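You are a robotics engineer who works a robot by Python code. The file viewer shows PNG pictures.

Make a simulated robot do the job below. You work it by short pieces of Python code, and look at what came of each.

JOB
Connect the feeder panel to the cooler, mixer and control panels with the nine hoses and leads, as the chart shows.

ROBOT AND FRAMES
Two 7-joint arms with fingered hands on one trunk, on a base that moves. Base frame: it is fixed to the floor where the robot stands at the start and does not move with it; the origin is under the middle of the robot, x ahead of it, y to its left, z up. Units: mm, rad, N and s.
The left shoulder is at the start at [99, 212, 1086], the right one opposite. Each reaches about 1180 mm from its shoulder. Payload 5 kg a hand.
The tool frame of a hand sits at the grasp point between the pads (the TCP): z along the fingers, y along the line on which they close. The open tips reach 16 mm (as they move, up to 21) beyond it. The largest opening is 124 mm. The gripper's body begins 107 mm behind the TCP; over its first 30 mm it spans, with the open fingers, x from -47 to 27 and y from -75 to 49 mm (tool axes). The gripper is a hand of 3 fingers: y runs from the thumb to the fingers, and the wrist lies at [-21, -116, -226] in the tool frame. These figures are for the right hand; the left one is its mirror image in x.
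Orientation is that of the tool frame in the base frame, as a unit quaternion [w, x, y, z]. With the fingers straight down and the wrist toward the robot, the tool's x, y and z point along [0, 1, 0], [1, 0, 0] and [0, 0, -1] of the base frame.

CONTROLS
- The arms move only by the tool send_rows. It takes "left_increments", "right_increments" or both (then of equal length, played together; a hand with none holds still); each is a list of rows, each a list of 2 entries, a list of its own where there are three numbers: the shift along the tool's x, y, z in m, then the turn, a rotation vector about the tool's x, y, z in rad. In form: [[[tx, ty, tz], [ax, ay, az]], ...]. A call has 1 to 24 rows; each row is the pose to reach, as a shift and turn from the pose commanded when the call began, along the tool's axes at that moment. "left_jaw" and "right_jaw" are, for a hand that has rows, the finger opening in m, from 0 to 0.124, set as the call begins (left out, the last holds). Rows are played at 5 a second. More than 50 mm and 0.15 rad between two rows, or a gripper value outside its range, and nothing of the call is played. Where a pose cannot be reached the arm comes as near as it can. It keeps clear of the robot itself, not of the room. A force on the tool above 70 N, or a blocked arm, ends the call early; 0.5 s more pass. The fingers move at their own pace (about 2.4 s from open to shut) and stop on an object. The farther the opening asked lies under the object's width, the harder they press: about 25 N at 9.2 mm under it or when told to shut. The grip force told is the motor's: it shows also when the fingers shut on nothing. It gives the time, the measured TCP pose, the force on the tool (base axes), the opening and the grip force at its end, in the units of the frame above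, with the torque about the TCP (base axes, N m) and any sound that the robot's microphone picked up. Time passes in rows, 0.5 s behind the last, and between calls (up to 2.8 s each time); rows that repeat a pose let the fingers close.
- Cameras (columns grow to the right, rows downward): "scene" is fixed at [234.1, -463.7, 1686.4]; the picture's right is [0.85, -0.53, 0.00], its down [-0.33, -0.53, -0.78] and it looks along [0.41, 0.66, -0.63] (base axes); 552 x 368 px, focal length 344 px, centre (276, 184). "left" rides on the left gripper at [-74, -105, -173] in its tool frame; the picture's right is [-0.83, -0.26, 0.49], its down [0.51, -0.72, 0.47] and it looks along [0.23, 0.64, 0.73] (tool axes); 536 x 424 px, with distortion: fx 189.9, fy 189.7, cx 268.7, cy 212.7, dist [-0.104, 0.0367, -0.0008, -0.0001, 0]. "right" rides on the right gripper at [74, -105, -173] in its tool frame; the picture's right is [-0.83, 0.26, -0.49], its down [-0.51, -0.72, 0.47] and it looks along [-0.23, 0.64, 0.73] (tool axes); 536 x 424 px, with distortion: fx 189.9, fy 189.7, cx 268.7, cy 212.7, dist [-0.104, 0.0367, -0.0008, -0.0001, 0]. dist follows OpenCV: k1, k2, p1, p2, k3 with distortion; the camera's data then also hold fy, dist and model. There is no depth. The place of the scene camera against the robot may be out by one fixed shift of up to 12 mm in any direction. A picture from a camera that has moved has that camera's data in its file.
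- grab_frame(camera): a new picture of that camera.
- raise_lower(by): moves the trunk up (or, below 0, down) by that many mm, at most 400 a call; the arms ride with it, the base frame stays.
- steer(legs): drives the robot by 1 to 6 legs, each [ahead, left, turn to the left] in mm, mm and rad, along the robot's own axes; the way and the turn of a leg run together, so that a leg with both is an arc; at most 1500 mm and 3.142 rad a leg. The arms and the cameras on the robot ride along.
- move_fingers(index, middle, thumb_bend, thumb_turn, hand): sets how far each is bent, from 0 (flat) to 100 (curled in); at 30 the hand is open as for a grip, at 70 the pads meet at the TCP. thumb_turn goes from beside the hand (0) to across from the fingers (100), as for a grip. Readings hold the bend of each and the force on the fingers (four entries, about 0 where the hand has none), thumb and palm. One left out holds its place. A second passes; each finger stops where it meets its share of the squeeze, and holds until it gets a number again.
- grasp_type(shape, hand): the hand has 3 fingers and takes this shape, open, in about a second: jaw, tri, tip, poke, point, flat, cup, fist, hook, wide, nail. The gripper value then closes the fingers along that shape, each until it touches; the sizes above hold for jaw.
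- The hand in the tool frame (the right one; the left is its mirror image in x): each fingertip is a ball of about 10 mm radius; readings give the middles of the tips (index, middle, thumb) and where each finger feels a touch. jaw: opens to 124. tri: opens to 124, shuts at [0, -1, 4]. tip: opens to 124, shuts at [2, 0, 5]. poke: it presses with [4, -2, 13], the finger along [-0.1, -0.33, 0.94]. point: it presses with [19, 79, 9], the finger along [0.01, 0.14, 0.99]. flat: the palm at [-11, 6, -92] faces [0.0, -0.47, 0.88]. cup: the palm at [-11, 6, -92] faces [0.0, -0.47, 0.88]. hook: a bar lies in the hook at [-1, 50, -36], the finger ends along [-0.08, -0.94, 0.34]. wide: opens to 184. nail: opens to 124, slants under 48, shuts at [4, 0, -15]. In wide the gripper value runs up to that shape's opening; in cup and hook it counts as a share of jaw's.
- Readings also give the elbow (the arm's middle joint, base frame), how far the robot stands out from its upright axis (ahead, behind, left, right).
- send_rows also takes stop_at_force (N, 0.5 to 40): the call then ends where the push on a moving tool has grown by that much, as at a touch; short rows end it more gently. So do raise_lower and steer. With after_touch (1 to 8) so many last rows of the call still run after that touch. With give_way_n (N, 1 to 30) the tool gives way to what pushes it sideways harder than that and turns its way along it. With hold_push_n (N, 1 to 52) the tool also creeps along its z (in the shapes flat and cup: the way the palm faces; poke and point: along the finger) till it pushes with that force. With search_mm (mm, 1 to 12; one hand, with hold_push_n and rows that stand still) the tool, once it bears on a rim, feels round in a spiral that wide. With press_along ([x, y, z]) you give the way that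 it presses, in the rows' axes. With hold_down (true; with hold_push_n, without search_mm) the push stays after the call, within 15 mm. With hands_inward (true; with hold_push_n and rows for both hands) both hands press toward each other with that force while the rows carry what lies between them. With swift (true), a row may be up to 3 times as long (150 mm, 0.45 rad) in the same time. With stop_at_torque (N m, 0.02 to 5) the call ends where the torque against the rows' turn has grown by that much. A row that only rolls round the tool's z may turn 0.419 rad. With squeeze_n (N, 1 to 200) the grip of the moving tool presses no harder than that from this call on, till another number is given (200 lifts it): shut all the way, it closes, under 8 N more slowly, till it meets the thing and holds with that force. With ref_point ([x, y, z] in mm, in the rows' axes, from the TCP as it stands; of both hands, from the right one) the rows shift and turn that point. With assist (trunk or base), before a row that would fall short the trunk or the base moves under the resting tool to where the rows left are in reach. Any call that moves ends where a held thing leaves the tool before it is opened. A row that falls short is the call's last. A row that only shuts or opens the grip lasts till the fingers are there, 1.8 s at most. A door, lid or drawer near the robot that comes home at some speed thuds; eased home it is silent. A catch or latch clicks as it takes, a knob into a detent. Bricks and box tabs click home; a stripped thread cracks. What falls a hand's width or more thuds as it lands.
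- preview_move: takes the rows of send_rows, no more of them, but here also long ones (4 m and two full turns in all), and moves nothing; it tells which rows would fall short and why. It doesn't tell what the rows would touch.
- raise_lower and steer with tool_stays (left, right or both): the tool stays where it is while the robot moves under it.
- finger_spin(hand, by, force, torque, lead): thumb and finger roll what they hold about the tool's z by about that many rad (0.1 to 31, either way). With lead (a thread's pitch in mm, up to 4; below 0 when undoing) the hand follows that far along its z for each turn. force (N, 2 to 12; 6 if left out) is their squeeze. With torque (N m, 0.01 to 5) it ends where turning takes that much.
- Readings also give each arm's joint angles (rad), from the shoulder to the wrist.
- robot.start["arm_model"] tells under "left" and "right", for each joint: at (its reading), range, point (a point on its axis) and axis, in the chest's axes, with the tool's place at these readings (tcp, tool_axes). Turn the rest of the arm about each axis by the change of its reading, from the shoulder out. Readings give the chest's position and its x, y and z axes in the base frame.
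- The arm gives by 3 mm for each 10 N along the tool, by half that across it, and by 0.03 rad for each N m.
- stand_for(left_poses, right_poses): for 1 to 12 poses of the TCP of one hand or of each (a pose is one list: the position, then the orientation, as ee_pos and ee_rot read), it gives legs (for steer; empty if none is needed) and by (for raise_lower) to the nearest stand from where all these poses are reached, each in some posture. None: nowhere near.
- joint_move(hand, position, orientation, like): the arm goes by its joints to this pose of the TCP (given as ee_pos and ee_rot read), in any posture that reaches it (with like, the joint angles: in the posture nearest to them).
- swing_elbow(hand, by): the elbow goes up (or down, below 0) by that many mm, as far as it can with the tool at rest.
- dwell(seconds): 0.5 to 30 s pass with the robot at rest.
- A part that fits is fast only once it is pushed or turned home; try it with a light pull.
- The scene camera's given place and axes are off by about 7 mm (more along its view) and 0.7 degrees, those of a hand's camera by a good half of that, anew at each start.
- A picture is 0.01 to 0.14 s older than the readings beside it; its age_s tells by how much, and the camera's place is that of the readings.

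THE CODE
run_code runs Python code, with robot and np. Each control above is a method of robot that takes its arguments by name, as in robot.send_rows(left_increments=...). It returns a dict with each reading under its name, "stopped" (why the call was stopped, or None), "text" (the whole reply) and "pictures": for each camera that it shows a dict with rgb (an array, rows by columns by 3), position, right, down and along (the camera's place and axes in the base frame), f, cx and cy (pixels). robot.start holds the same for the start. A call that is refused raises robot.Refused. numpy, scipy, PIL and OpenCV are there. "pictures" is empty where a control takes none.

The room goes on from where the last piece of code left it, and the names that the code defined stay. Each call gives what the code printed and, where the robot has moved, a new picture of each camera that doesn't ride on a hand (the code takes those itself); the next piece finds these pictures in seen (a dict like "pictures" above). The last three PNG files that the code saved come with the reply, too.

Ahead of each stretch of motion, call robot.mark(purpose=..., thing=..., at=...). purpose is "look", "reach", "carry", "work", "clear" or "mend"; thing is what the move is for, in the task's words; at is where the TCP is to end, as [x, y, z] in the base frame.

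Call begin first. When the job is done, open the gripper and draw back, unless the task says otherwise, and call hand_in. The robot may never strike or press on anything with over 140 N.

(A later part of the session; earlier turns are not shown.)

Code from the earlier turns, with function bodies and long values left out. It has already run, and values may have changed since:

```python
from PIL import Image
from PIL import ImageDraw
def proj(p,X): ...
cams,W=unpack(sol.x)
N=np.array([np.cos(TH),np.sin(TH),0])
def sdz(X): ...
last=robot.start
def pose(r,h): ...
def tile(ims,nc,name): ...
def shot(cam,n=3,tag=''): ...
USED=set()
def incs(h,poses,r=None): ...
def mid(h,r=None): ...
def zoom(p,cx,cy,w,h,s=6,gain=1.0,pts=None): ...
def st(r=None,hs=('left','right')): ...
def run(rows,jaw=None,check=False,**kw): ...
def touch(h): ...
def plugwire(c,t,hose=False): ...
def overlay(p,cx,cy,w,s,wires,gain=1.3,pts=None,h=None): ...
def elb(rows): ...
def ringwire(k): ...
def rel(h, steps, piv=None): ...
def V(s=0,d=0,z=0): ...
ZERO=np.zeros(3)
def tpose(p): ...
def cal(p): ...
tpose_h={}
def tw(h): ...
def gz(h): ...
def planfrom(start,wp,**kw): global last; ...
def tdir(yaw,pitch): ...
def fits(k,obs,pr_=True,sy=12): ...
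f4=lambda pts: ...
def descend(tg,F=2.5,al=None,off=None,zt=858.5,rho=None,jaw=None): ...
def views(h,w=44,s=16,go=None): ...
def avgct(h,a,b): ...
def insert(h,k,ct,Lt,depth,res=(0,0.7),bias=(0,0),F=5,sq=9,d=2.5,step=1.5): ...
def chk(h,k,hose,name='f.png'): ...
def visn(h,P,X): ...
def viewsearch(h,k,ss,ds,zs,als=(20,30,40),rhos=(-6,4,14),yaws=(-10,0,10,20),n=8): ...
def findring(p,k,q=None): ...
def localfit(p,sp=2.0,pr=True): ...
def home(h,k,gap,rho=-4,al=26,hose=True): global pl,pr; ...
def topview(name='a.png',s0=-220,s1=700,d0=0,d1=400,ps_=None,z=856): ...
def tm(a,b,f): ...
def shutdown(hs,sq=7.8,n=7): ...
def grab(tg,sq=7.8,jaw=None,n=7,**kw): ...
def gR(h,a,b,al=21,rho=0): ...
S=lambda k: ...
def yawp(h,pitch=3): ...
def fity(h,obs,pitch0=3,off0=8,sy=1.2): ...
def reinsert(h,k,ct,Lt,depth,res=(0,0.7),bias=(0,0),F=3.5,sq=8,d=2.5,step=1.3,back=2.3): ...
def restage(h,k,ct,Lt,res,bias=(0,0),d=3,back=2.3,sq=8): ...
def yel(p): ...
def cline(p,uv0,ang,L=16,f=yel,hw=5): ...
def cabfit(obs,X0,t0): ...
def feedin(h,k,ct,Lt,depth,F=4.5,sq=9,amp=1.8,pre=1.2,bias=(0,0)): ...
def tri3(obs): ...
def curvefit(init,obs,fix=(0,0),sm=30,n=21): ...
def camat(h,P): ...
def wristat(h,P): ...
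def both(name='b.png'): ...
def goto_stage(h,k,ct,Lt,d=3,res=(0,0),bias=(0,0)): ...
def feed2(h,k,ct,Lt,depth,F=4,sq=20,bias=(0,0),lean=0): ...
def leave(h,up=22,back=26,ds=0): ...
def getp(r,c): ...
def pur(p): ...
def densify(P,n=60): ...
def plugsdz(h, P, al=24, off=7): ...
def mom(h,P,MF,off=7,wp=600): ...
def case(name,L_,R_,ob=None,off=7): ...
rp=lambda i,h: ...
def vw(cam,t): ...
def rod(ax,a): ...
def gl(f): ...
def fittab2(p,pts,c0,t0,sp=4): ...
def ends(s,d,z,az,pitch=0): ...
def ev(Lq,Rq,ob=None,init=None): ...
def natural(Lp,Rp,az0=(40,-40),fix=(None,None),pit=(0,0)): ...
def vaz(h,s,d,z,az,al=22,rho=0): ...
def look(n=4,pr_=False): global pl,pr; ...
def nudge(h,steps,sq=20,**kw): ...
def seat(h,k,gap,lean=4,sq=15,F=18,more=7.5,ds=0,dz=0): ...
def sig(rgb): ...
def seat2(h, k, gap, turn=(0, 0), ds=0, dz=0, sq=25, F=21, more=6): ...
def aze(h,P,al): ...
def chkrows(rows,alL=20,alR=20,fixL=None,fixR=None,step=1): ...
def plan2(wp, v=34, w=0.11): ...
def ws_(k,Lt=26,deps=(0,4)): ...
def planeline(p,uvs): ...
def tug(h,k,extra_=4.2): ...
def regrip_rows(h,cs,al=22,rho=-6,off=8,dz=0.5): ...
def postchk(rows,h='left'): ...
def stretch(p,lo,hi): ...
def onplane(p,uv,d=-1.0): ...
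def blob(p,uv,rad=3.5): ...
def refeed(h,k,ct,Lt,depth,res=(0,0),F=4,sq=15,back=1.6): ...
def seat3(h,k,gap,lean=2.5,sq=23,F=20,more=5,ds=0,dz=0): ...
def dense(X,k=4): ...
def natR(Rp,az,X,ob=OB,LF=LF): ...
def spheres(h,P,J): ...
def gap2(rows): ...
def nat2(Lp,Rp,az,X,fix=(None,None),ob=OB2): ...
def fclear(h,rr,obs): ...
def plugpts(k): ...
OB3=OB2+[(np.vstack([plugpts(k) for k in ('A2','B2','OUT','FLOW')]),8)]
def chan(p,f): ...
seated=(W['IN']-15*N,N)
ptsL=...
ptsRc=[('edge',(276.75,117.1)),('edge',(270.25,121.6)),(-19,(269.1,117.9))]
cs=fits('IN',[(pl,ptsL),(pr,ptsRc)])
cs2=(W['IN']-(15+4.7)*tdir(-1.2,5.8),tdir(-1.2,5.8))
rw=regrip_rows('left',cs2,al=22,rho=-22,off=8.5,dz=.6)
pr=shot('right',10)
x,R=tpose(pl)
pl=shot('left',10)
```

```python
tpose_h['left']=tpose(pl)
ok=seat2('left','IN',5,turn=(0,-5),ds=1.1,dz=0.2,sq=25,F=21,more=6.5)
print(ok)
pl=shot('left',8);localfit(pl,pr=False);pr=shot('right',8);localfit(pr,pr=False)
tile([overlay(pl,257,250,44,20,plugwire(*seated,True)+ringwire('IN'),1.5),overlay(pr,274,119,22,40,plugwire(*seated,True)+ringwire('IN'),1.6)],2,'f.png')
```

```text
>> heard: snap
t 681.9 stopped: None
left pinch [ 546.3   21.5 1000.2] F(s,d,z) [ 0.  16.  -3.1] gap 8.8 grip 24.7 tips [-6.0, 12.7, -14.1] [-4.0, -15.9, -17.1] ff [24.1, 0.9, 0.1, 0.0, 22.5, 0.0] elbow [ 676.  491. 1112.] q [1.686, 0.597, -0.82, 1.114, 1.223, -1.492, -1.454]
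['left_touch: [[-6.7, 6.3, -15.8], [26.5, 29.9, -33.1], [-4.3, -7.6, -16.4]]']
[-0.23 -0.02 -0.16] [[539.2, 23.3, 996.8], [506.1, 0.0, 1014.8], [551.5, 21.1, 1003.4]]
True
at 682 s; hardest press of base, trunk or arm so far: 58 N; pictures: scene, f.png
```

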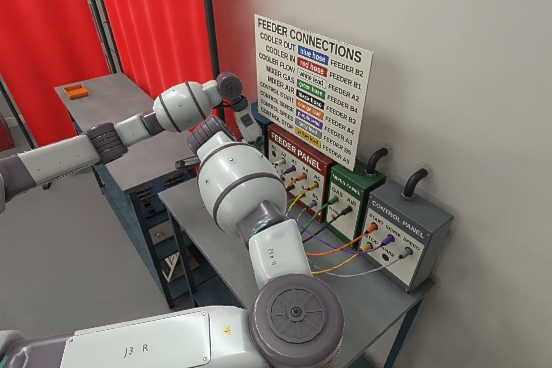

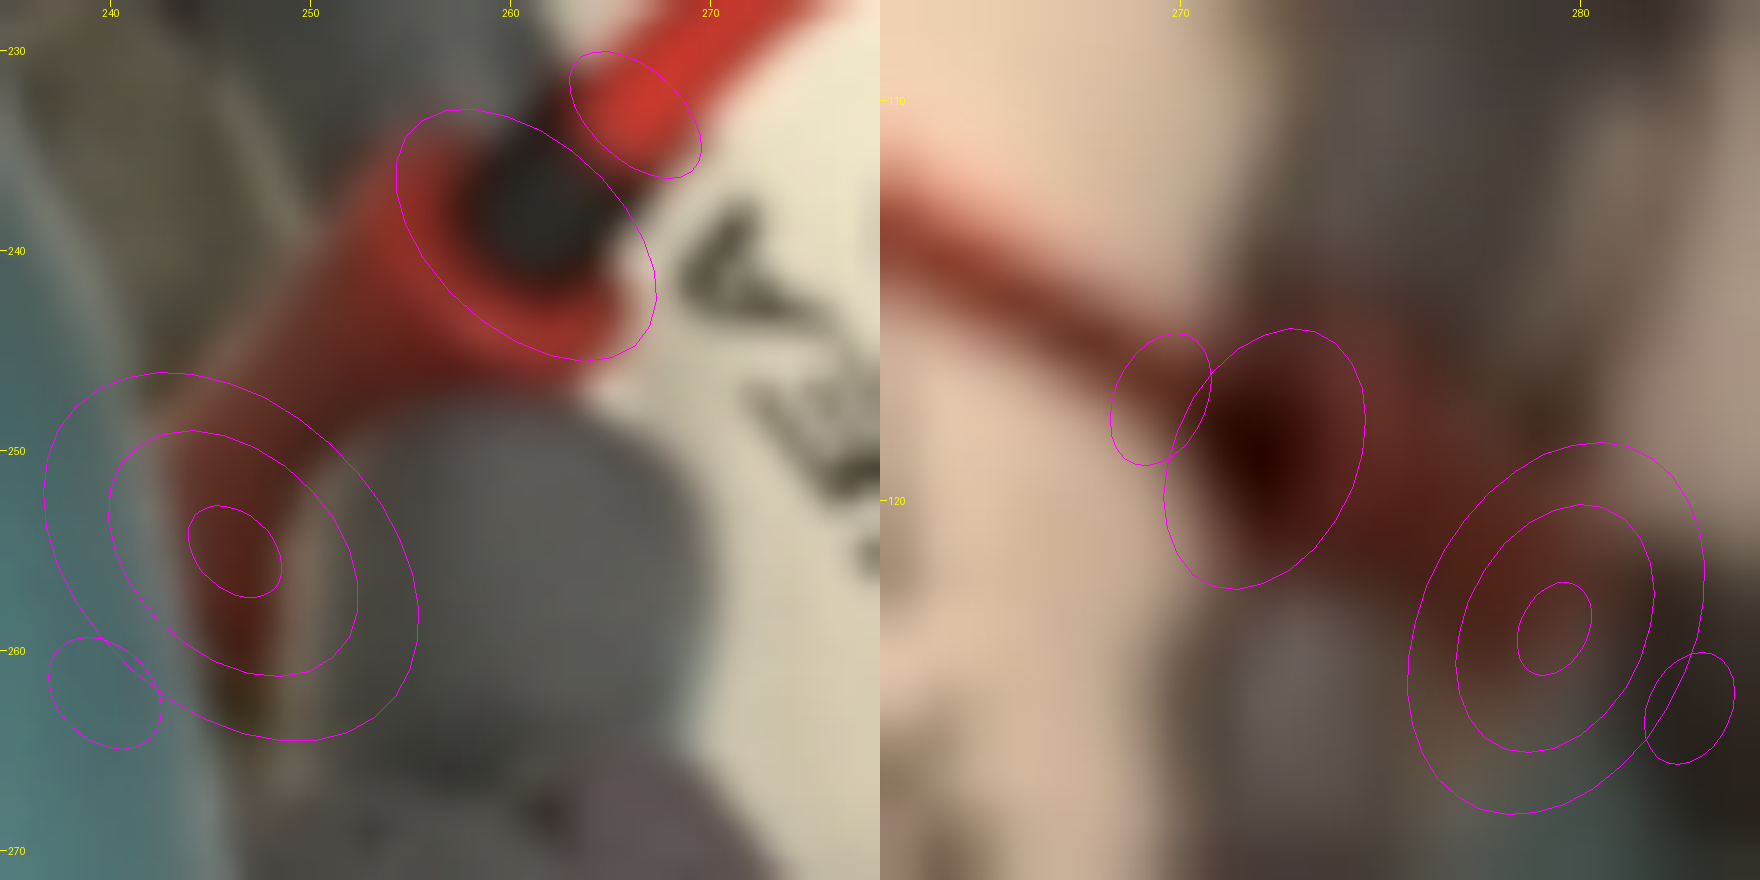

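```python
r=tug('left','IN');touch('left');USED.add('IN');print(len(USED))
lv=rel('left',[(V(0,-2,0),ZERO),(V(-.5,-1.5,1),ZERO),(V(-2,1,6),ZERO),(V(-5,8,17),ZERO),(V(-8,24,36),ZERO)])
wp=[vaz('left',545,130,1080,10,20,-16),vaz('left',600,260,1100,42,20,-6)]
rows={'left':lv+planfrom({'left':lv[-1]},{'left':wp})['left']}
elb(rows);postchk(rows);fclear('left',rows['left'],OB3);gap2({'left':rows['left'],'right':[pose(last,'right')]*len(rows['left'])})
```

```text
t 682.7 stopped: None
left pinch [ 546.7   22.1 1000.3] F(s,d,z) [ 1.8 -4.8 -1. ] gap 7.8 grip 24.9 tips [-6.0, 12.7, -14.1] [-2.3, -15.6, -16.3] ff [20.3, 0.1, 0.0, 0.1, 21.9, 0.0] elbow [ 680.  495. 1109.] q [1.681, 0.606, -0.815, 1.134, 1.223, -1.496, -1.442]
['left_touch: [[-5.4, 6.0, -16.0], -, [-3.3, -9.1, -16.1]]']
18
left 14 rows; elbow min z [ 793.  598. 1100.] end [ 851.  687. 1113.] margin 0.44
min distance to post axis (joints 5-7, camera, housing) [314. 153. 166. 163. 178.]
left finger clearance [11, 12, 17, 28, 47, 53, 62, 77, 94, 106, 121, 137, 146, 151]
gap between arms [228, 228, 227, 220, 208, 203, 195, 186, 183, 185, 191, 201, 209, 213]
at 683 s; hardest press of base, trunk or arm so far: 58 N; pictures: scene
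```

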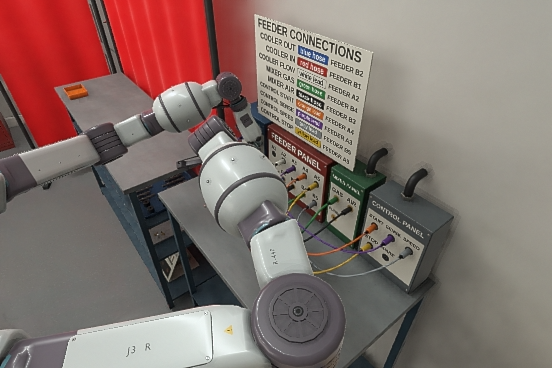

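```python
r1={'left':rows['left'][:5]+[rel('left',[(V(-8,50,55),ZERO)])[0]]}
robot.mark(purpose='clear',thing='red hose plug in COOLER IN',at=list(r1['left'][-1][0].round(1)))
r=run(r1,jaw={'left':22});st(hs=['left'])
rows=plan2({'left':[vaz('left',552,160,1090,14,20,-14),vaz('left',600,290,1115,38,20,-6)],'right':[vaz('right',200,268,1110,-34,20,-2),vaz('right',140,305,1130,-22,20,0)]},v=36,w=.11)
elb(rows);postchk(rows);gap2(rows)
assert robot.preview_move(left_increments=incs('left',rows['left']),right_increments=incs('right',rows['right']))['text'].startswith('every row')
robot.mark(purpose='clear',thing='both hands away from the panels',at=list(rows['left'][-1][0].round(1)))
r=run(rows,jaw={'left':80,'right':80});st()
pl=shot('left',8);localfit(pl,pr=True);pr=shot('right',8);localfit(pr,pr=True);ps_=shot('scene',8)
Image.fromarray(np.hstack([pl['rgb'],pr['rgb']]).astype(np.uint8)).resize((1930,763),Image.LANCZOS).save('b.png')
zoom(ps_,320,200,260,200,7,1.1).save('s.png')
```

```text
t 685.1 stopped: None
left pinch [ 536.8   77.  1055.1] F(s,d,z) [-0.2  0.6  0. ] gap 22.9 grip 0.1 tips [-5.7, 20.5, -14.6] [-3.1, -20.7, -16.1] ff [0.0, 0.0, 0.0, 0.0, 0.1, 0.1] elbow [ 715.  513. 1119.] q [1.677, 0.689, -0.794, 1.346, 1.267, -1.581, -1.312]
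left 9 rows; elbow min z [ 802.  610. 1107.] end [ 864.  711. 1130.] margin 0.42
right 9 rows; elbow min z [-350.  562. 1264.] end [-350.  562. 1264.] margin 0.36
min distance to post axis (joints 5-7, camera, housing) [349. 185. 190. 218. 187.]
gap between arms [195, 203, 217, 235, 255, 277, 302, 319, 329]
t 688.1 stopped: None
left pinch [ 607.5  281.4 1099.5] F(s,d,z) [-1.  -0.6  0.4] gap 78.8 grip 0.1 tips [0.5, 48.9, 5.1] [0.2, -51.2, 4.2] ff [0.0, 0.1, 0.2, 0.0, 0.1, 0.0] elbow [ 866.  707. 1129.] q [1.358, 1.168, -0.496, 2.018, 1.354, -1.452, -0.38]
right pinch [ 135.8  294.1 1114.8] F(s,d,z) [ 0.9 -0.6 -0.3] gap 80.1 grip 0.0 tips [-0.4, 50.4, 5.1] [-0.5, -50.8, 2.2] ff [0.1, 0.1, 0.0, 0.1, 0.1, 0.0] elbow [-352.  562. 1260.] q [2.112, 0.916, -1.4, 2.15, 1.367, -1.1, 0.009]
left dv [-0.91  0.73  0.42 -1.18 -1.04 -0.68] cost 0.6 {'PURGE': (1.0, [-0.0, 0.0])}
right dv [ 0.37 -0.06  0.79  0.14  0.35  0.01] cost 0.1 {'HEAT': (1.0, [0.0, 0.0]), 'SPARE': (1.0, [0.0, -0.0])}
at 688 s; hardest press of base, trunk or arm so far: 58 N; pictures: scene, b.png, s.png
```

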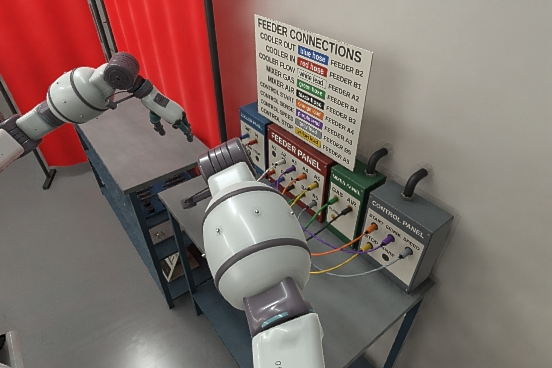

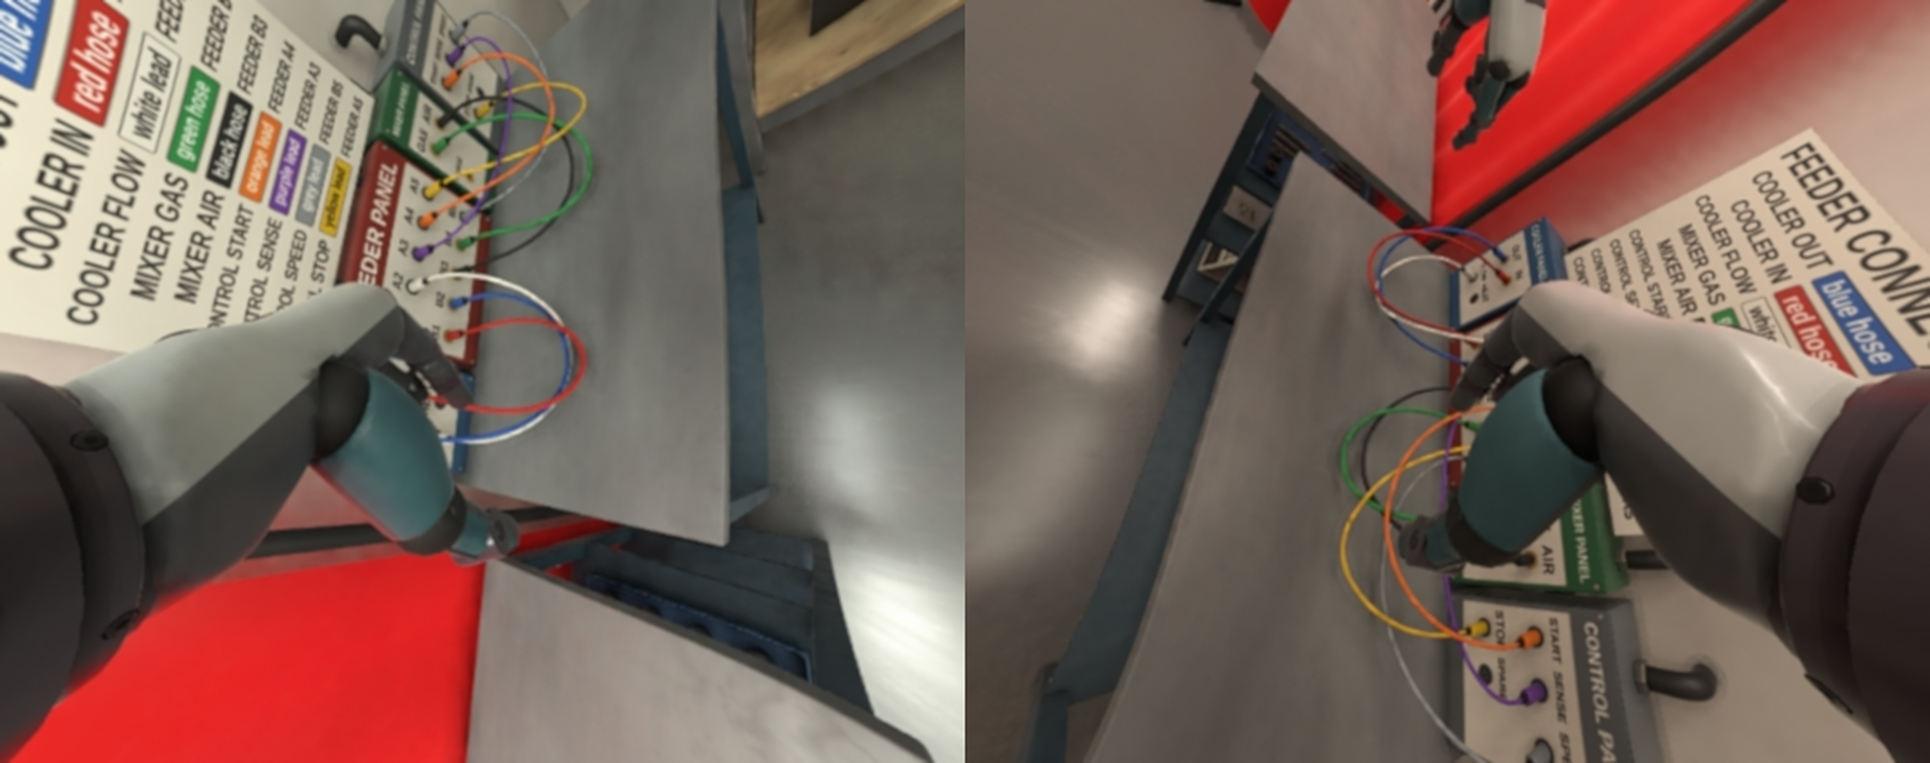

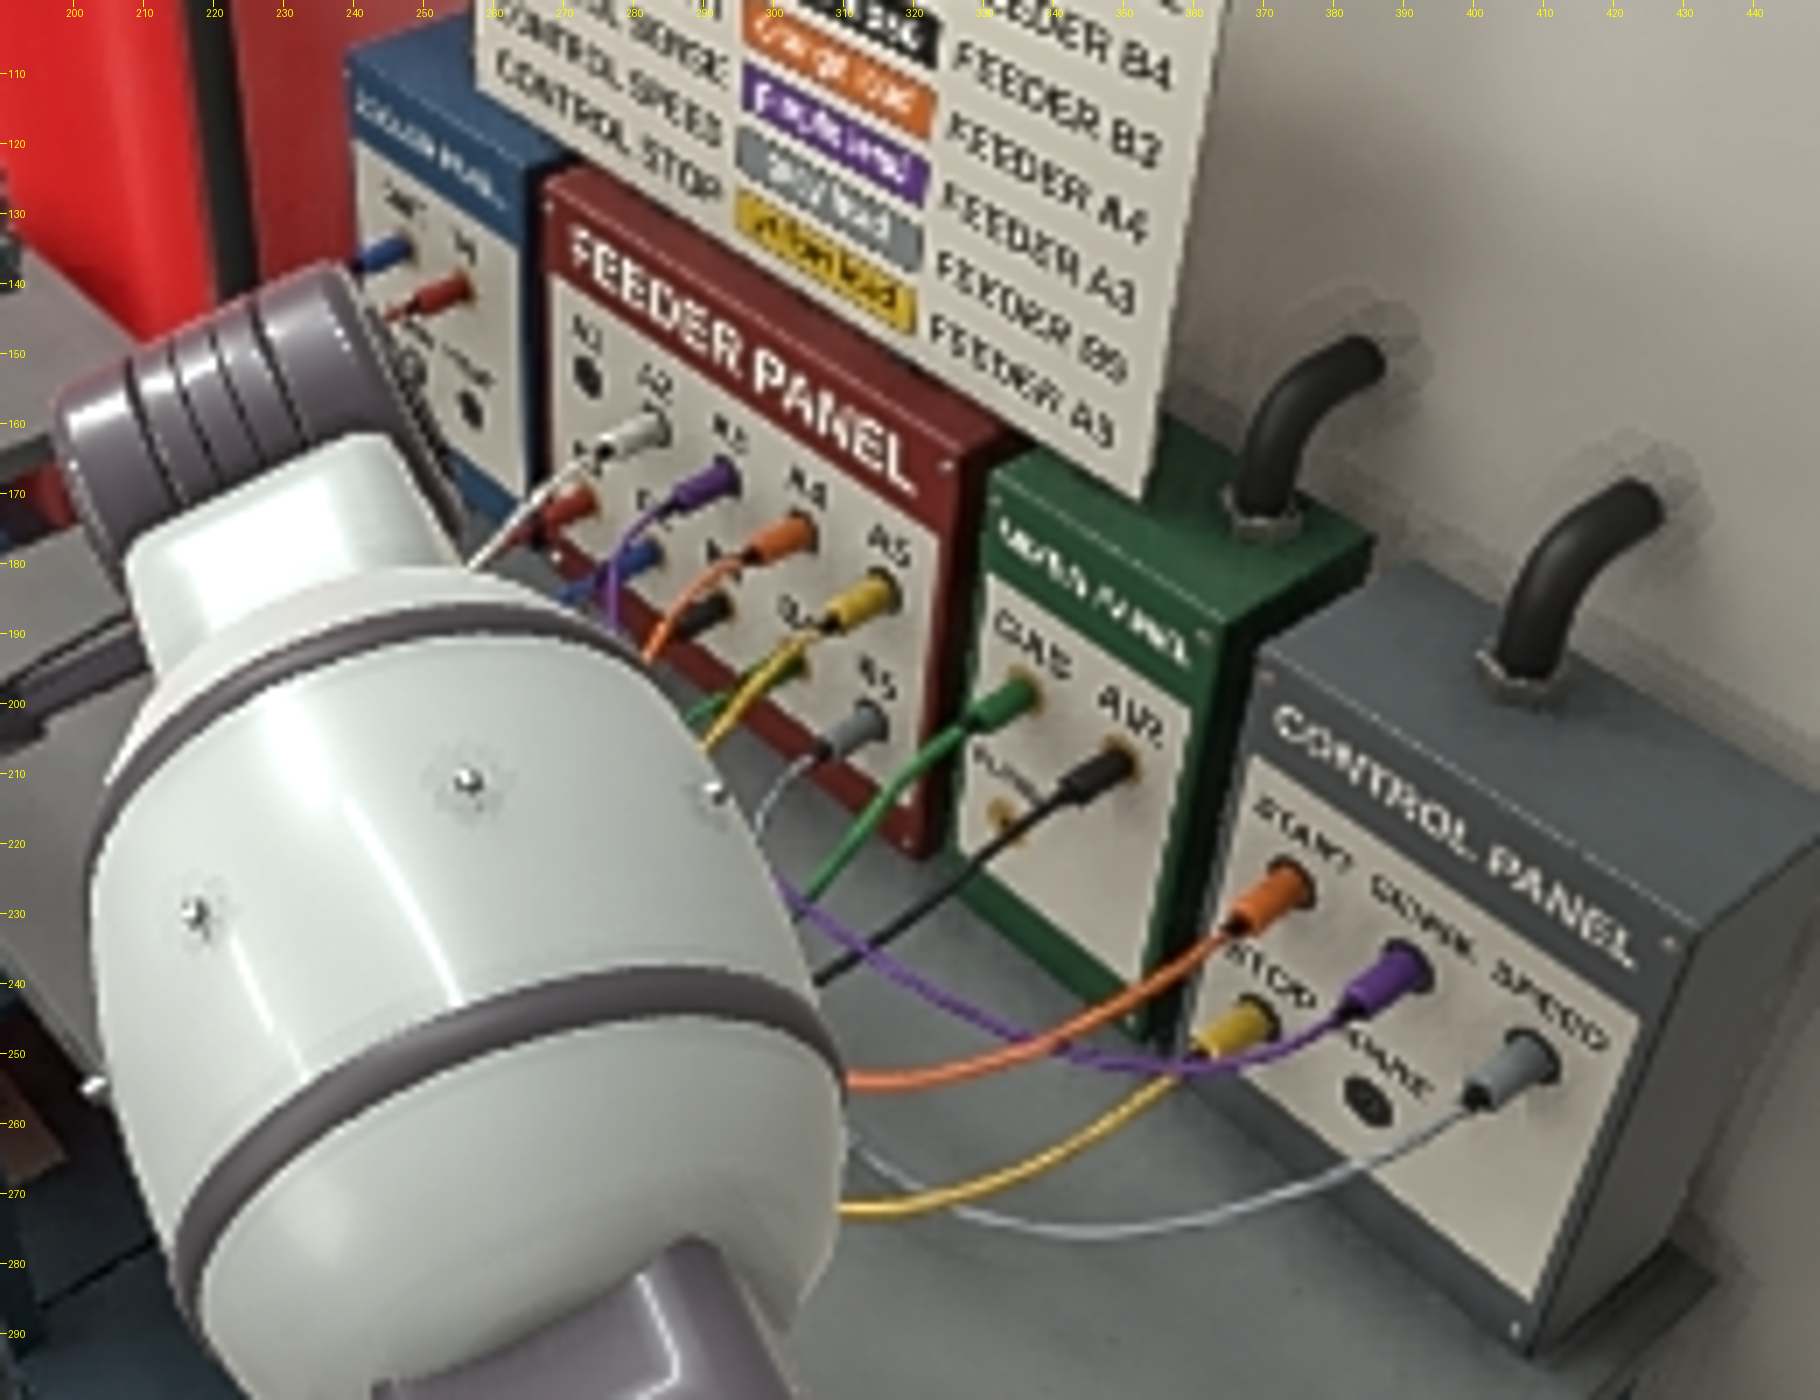

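```python
ps_=shot('scene',16);pl=shot('left',12);localfit(pl,pr=False);pr=shot('right',12);localfit(pr,pr=False)
order=['OUT','IN','FLOW','A2','A3','A4','A5','B1','B2','B3','B4','B5','GAS','AIR','START','SENSE','SPEED','STOP']
def wire(k): return plugwire(W[k]-15*N,N,False)[:3]
def panel(p,k,w=24):
    uv=proj(cal(p),W[k]-17*N)[0];im=overlay(p,*uv,w,13,wire(k),1.25);ImageDraw.Draw(im).text((120,295),k+' '+p['cam'],fill=(0,255,255));return im
tile([panel(pr if k=='FLOW' else ps_,k) for k in order],6,'f.png')
v671=vw('left',671.0)[-1]
tile([panel(pr,'OUT'),panel(pr,'IN')]+[panel(pl,k) for k in ('A2','A3','A4','A5','B1','B2','B4','B5','GAS','AIR')]+[panel(v671,k) for k in ('A3','A4','A5','START','SENSE','STOP')],6,'g.png')
zoom(ps_,315,90,130,160,8,1.0).save('s.png')
```

```text
at 688 s; hardest press of base, trunk or arm so far: 58 N; pictures: f.png, g.png, s.png
```

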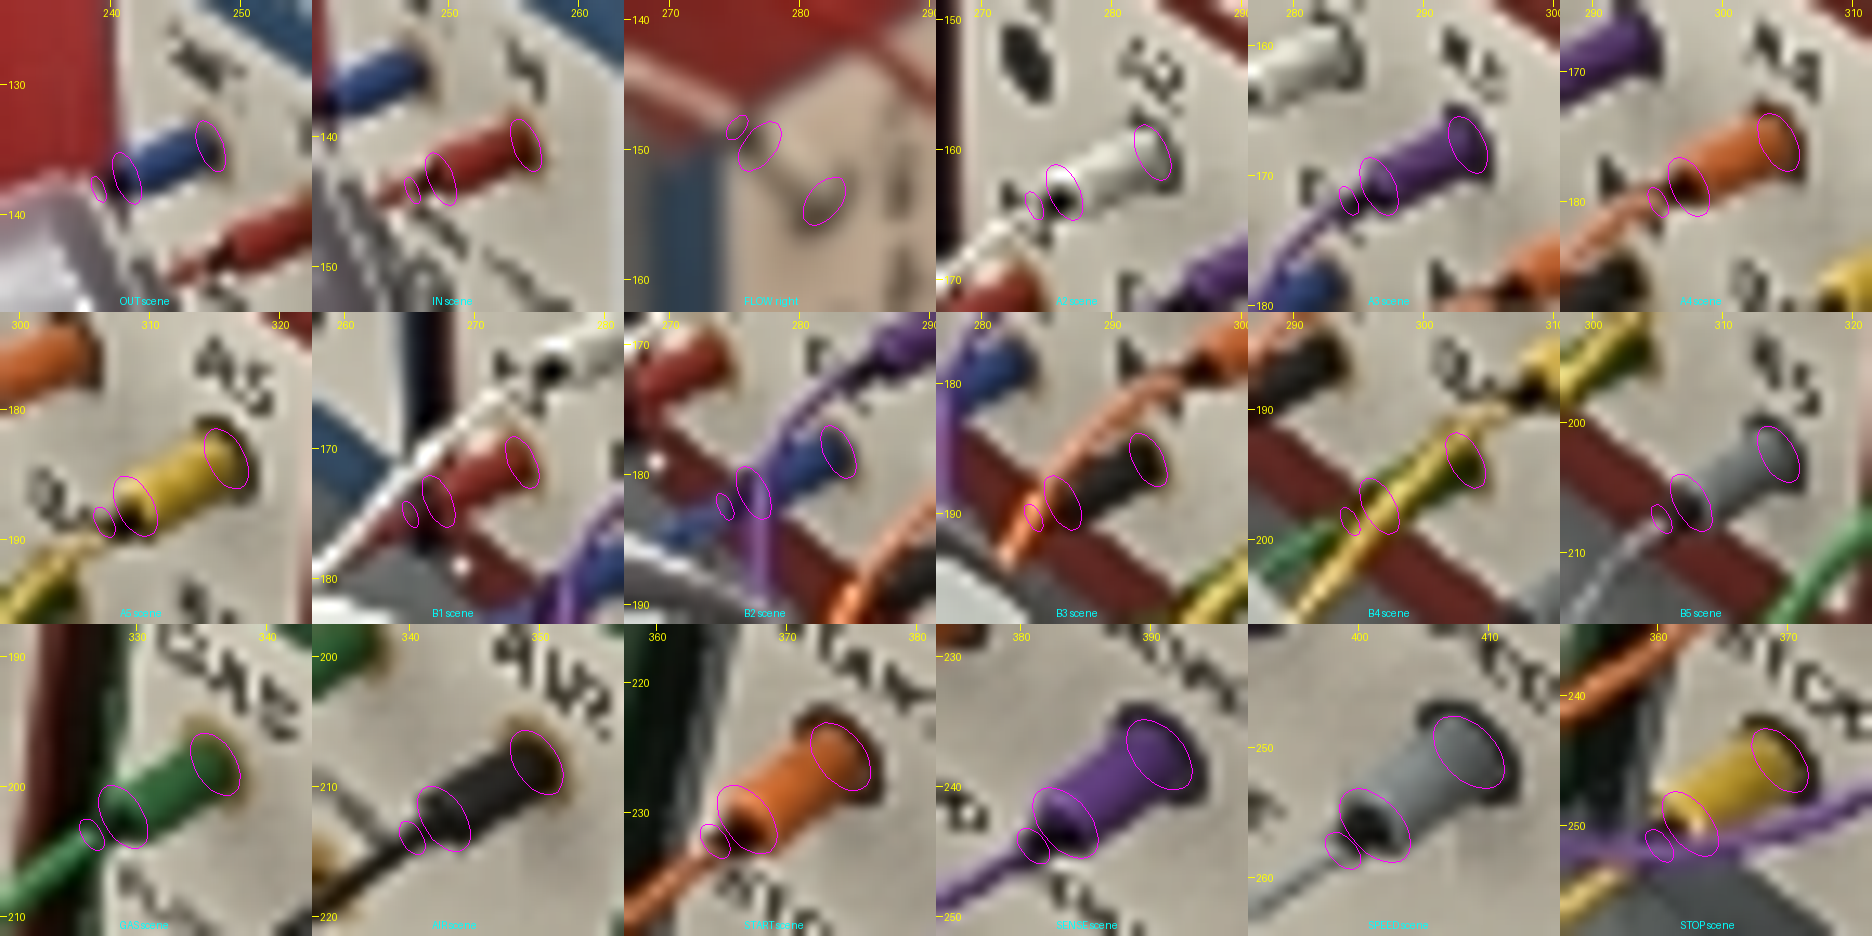

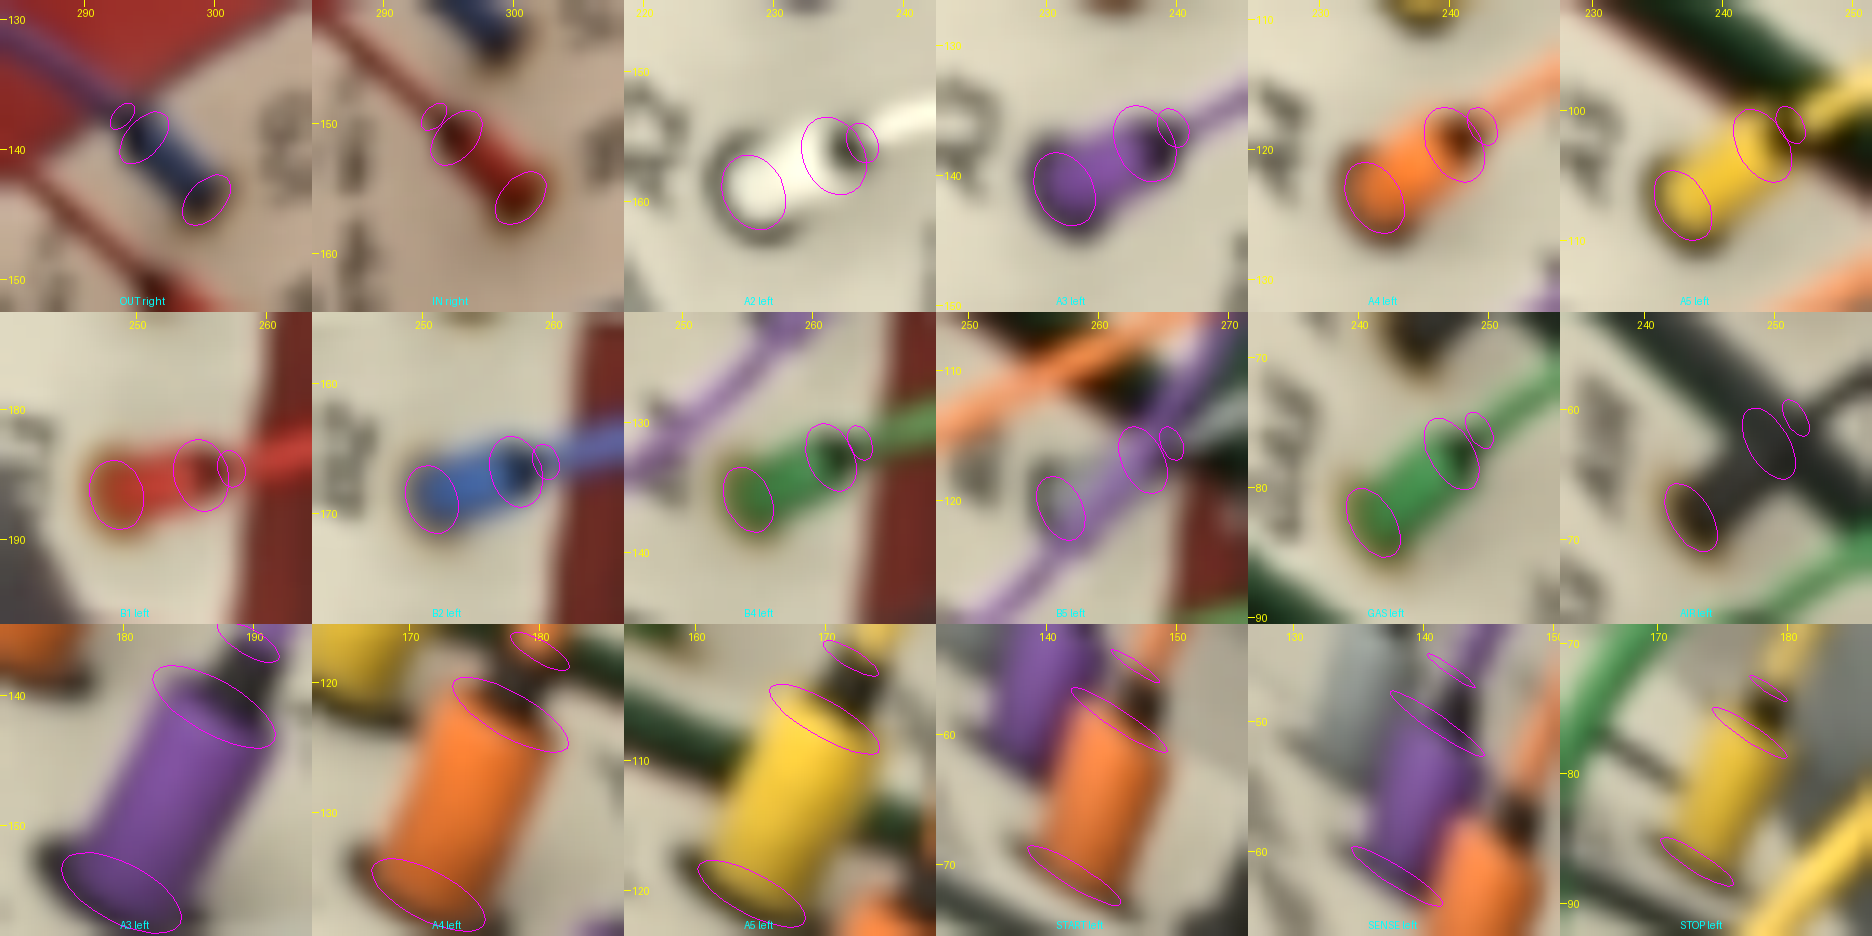

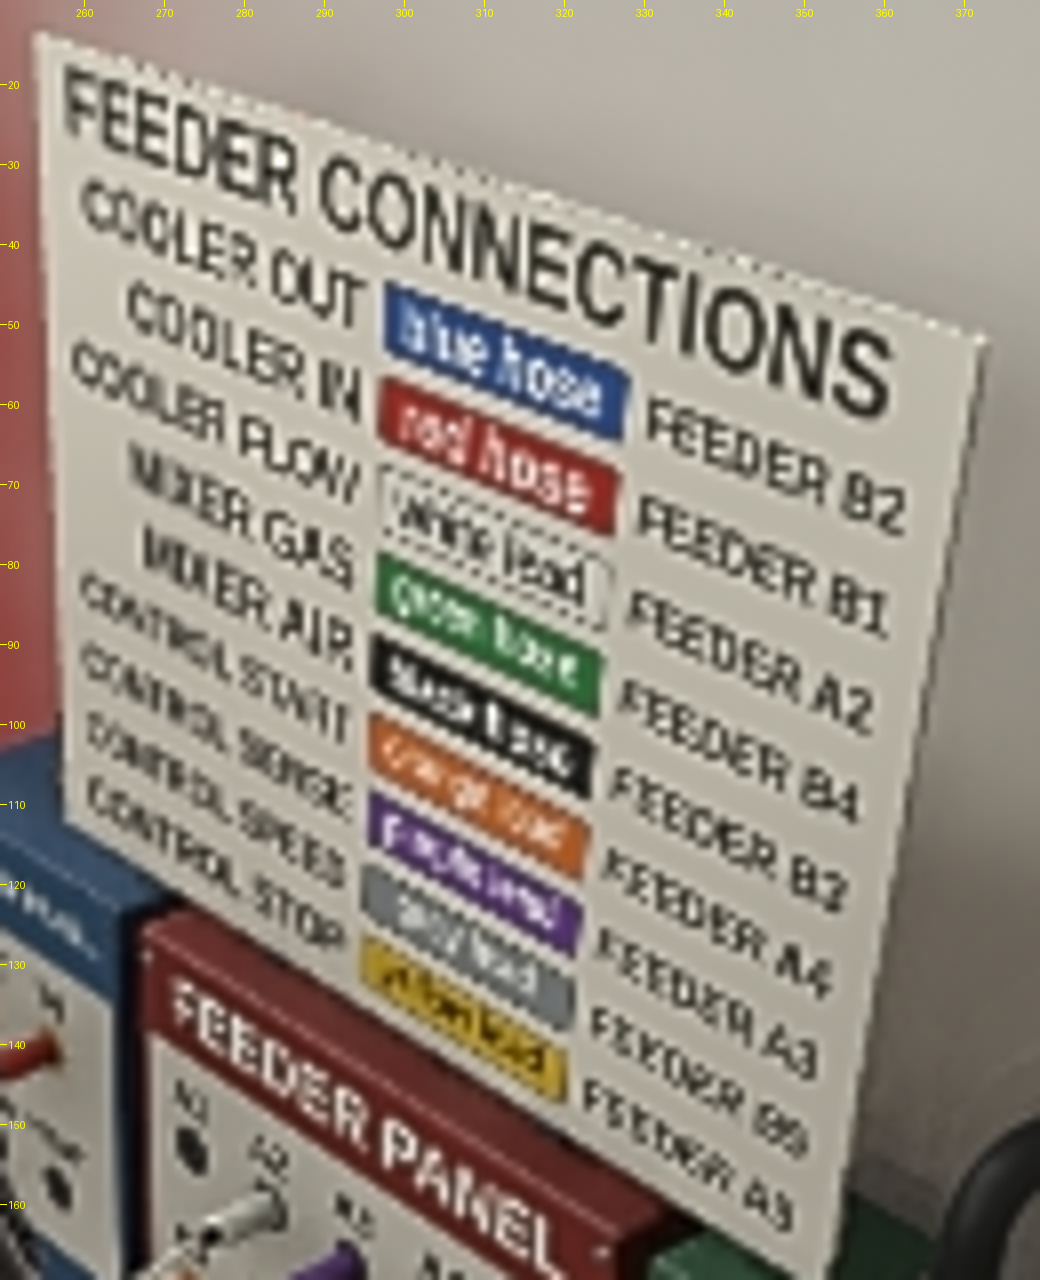

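Request:
hand_in()

```text
Handed in.
```

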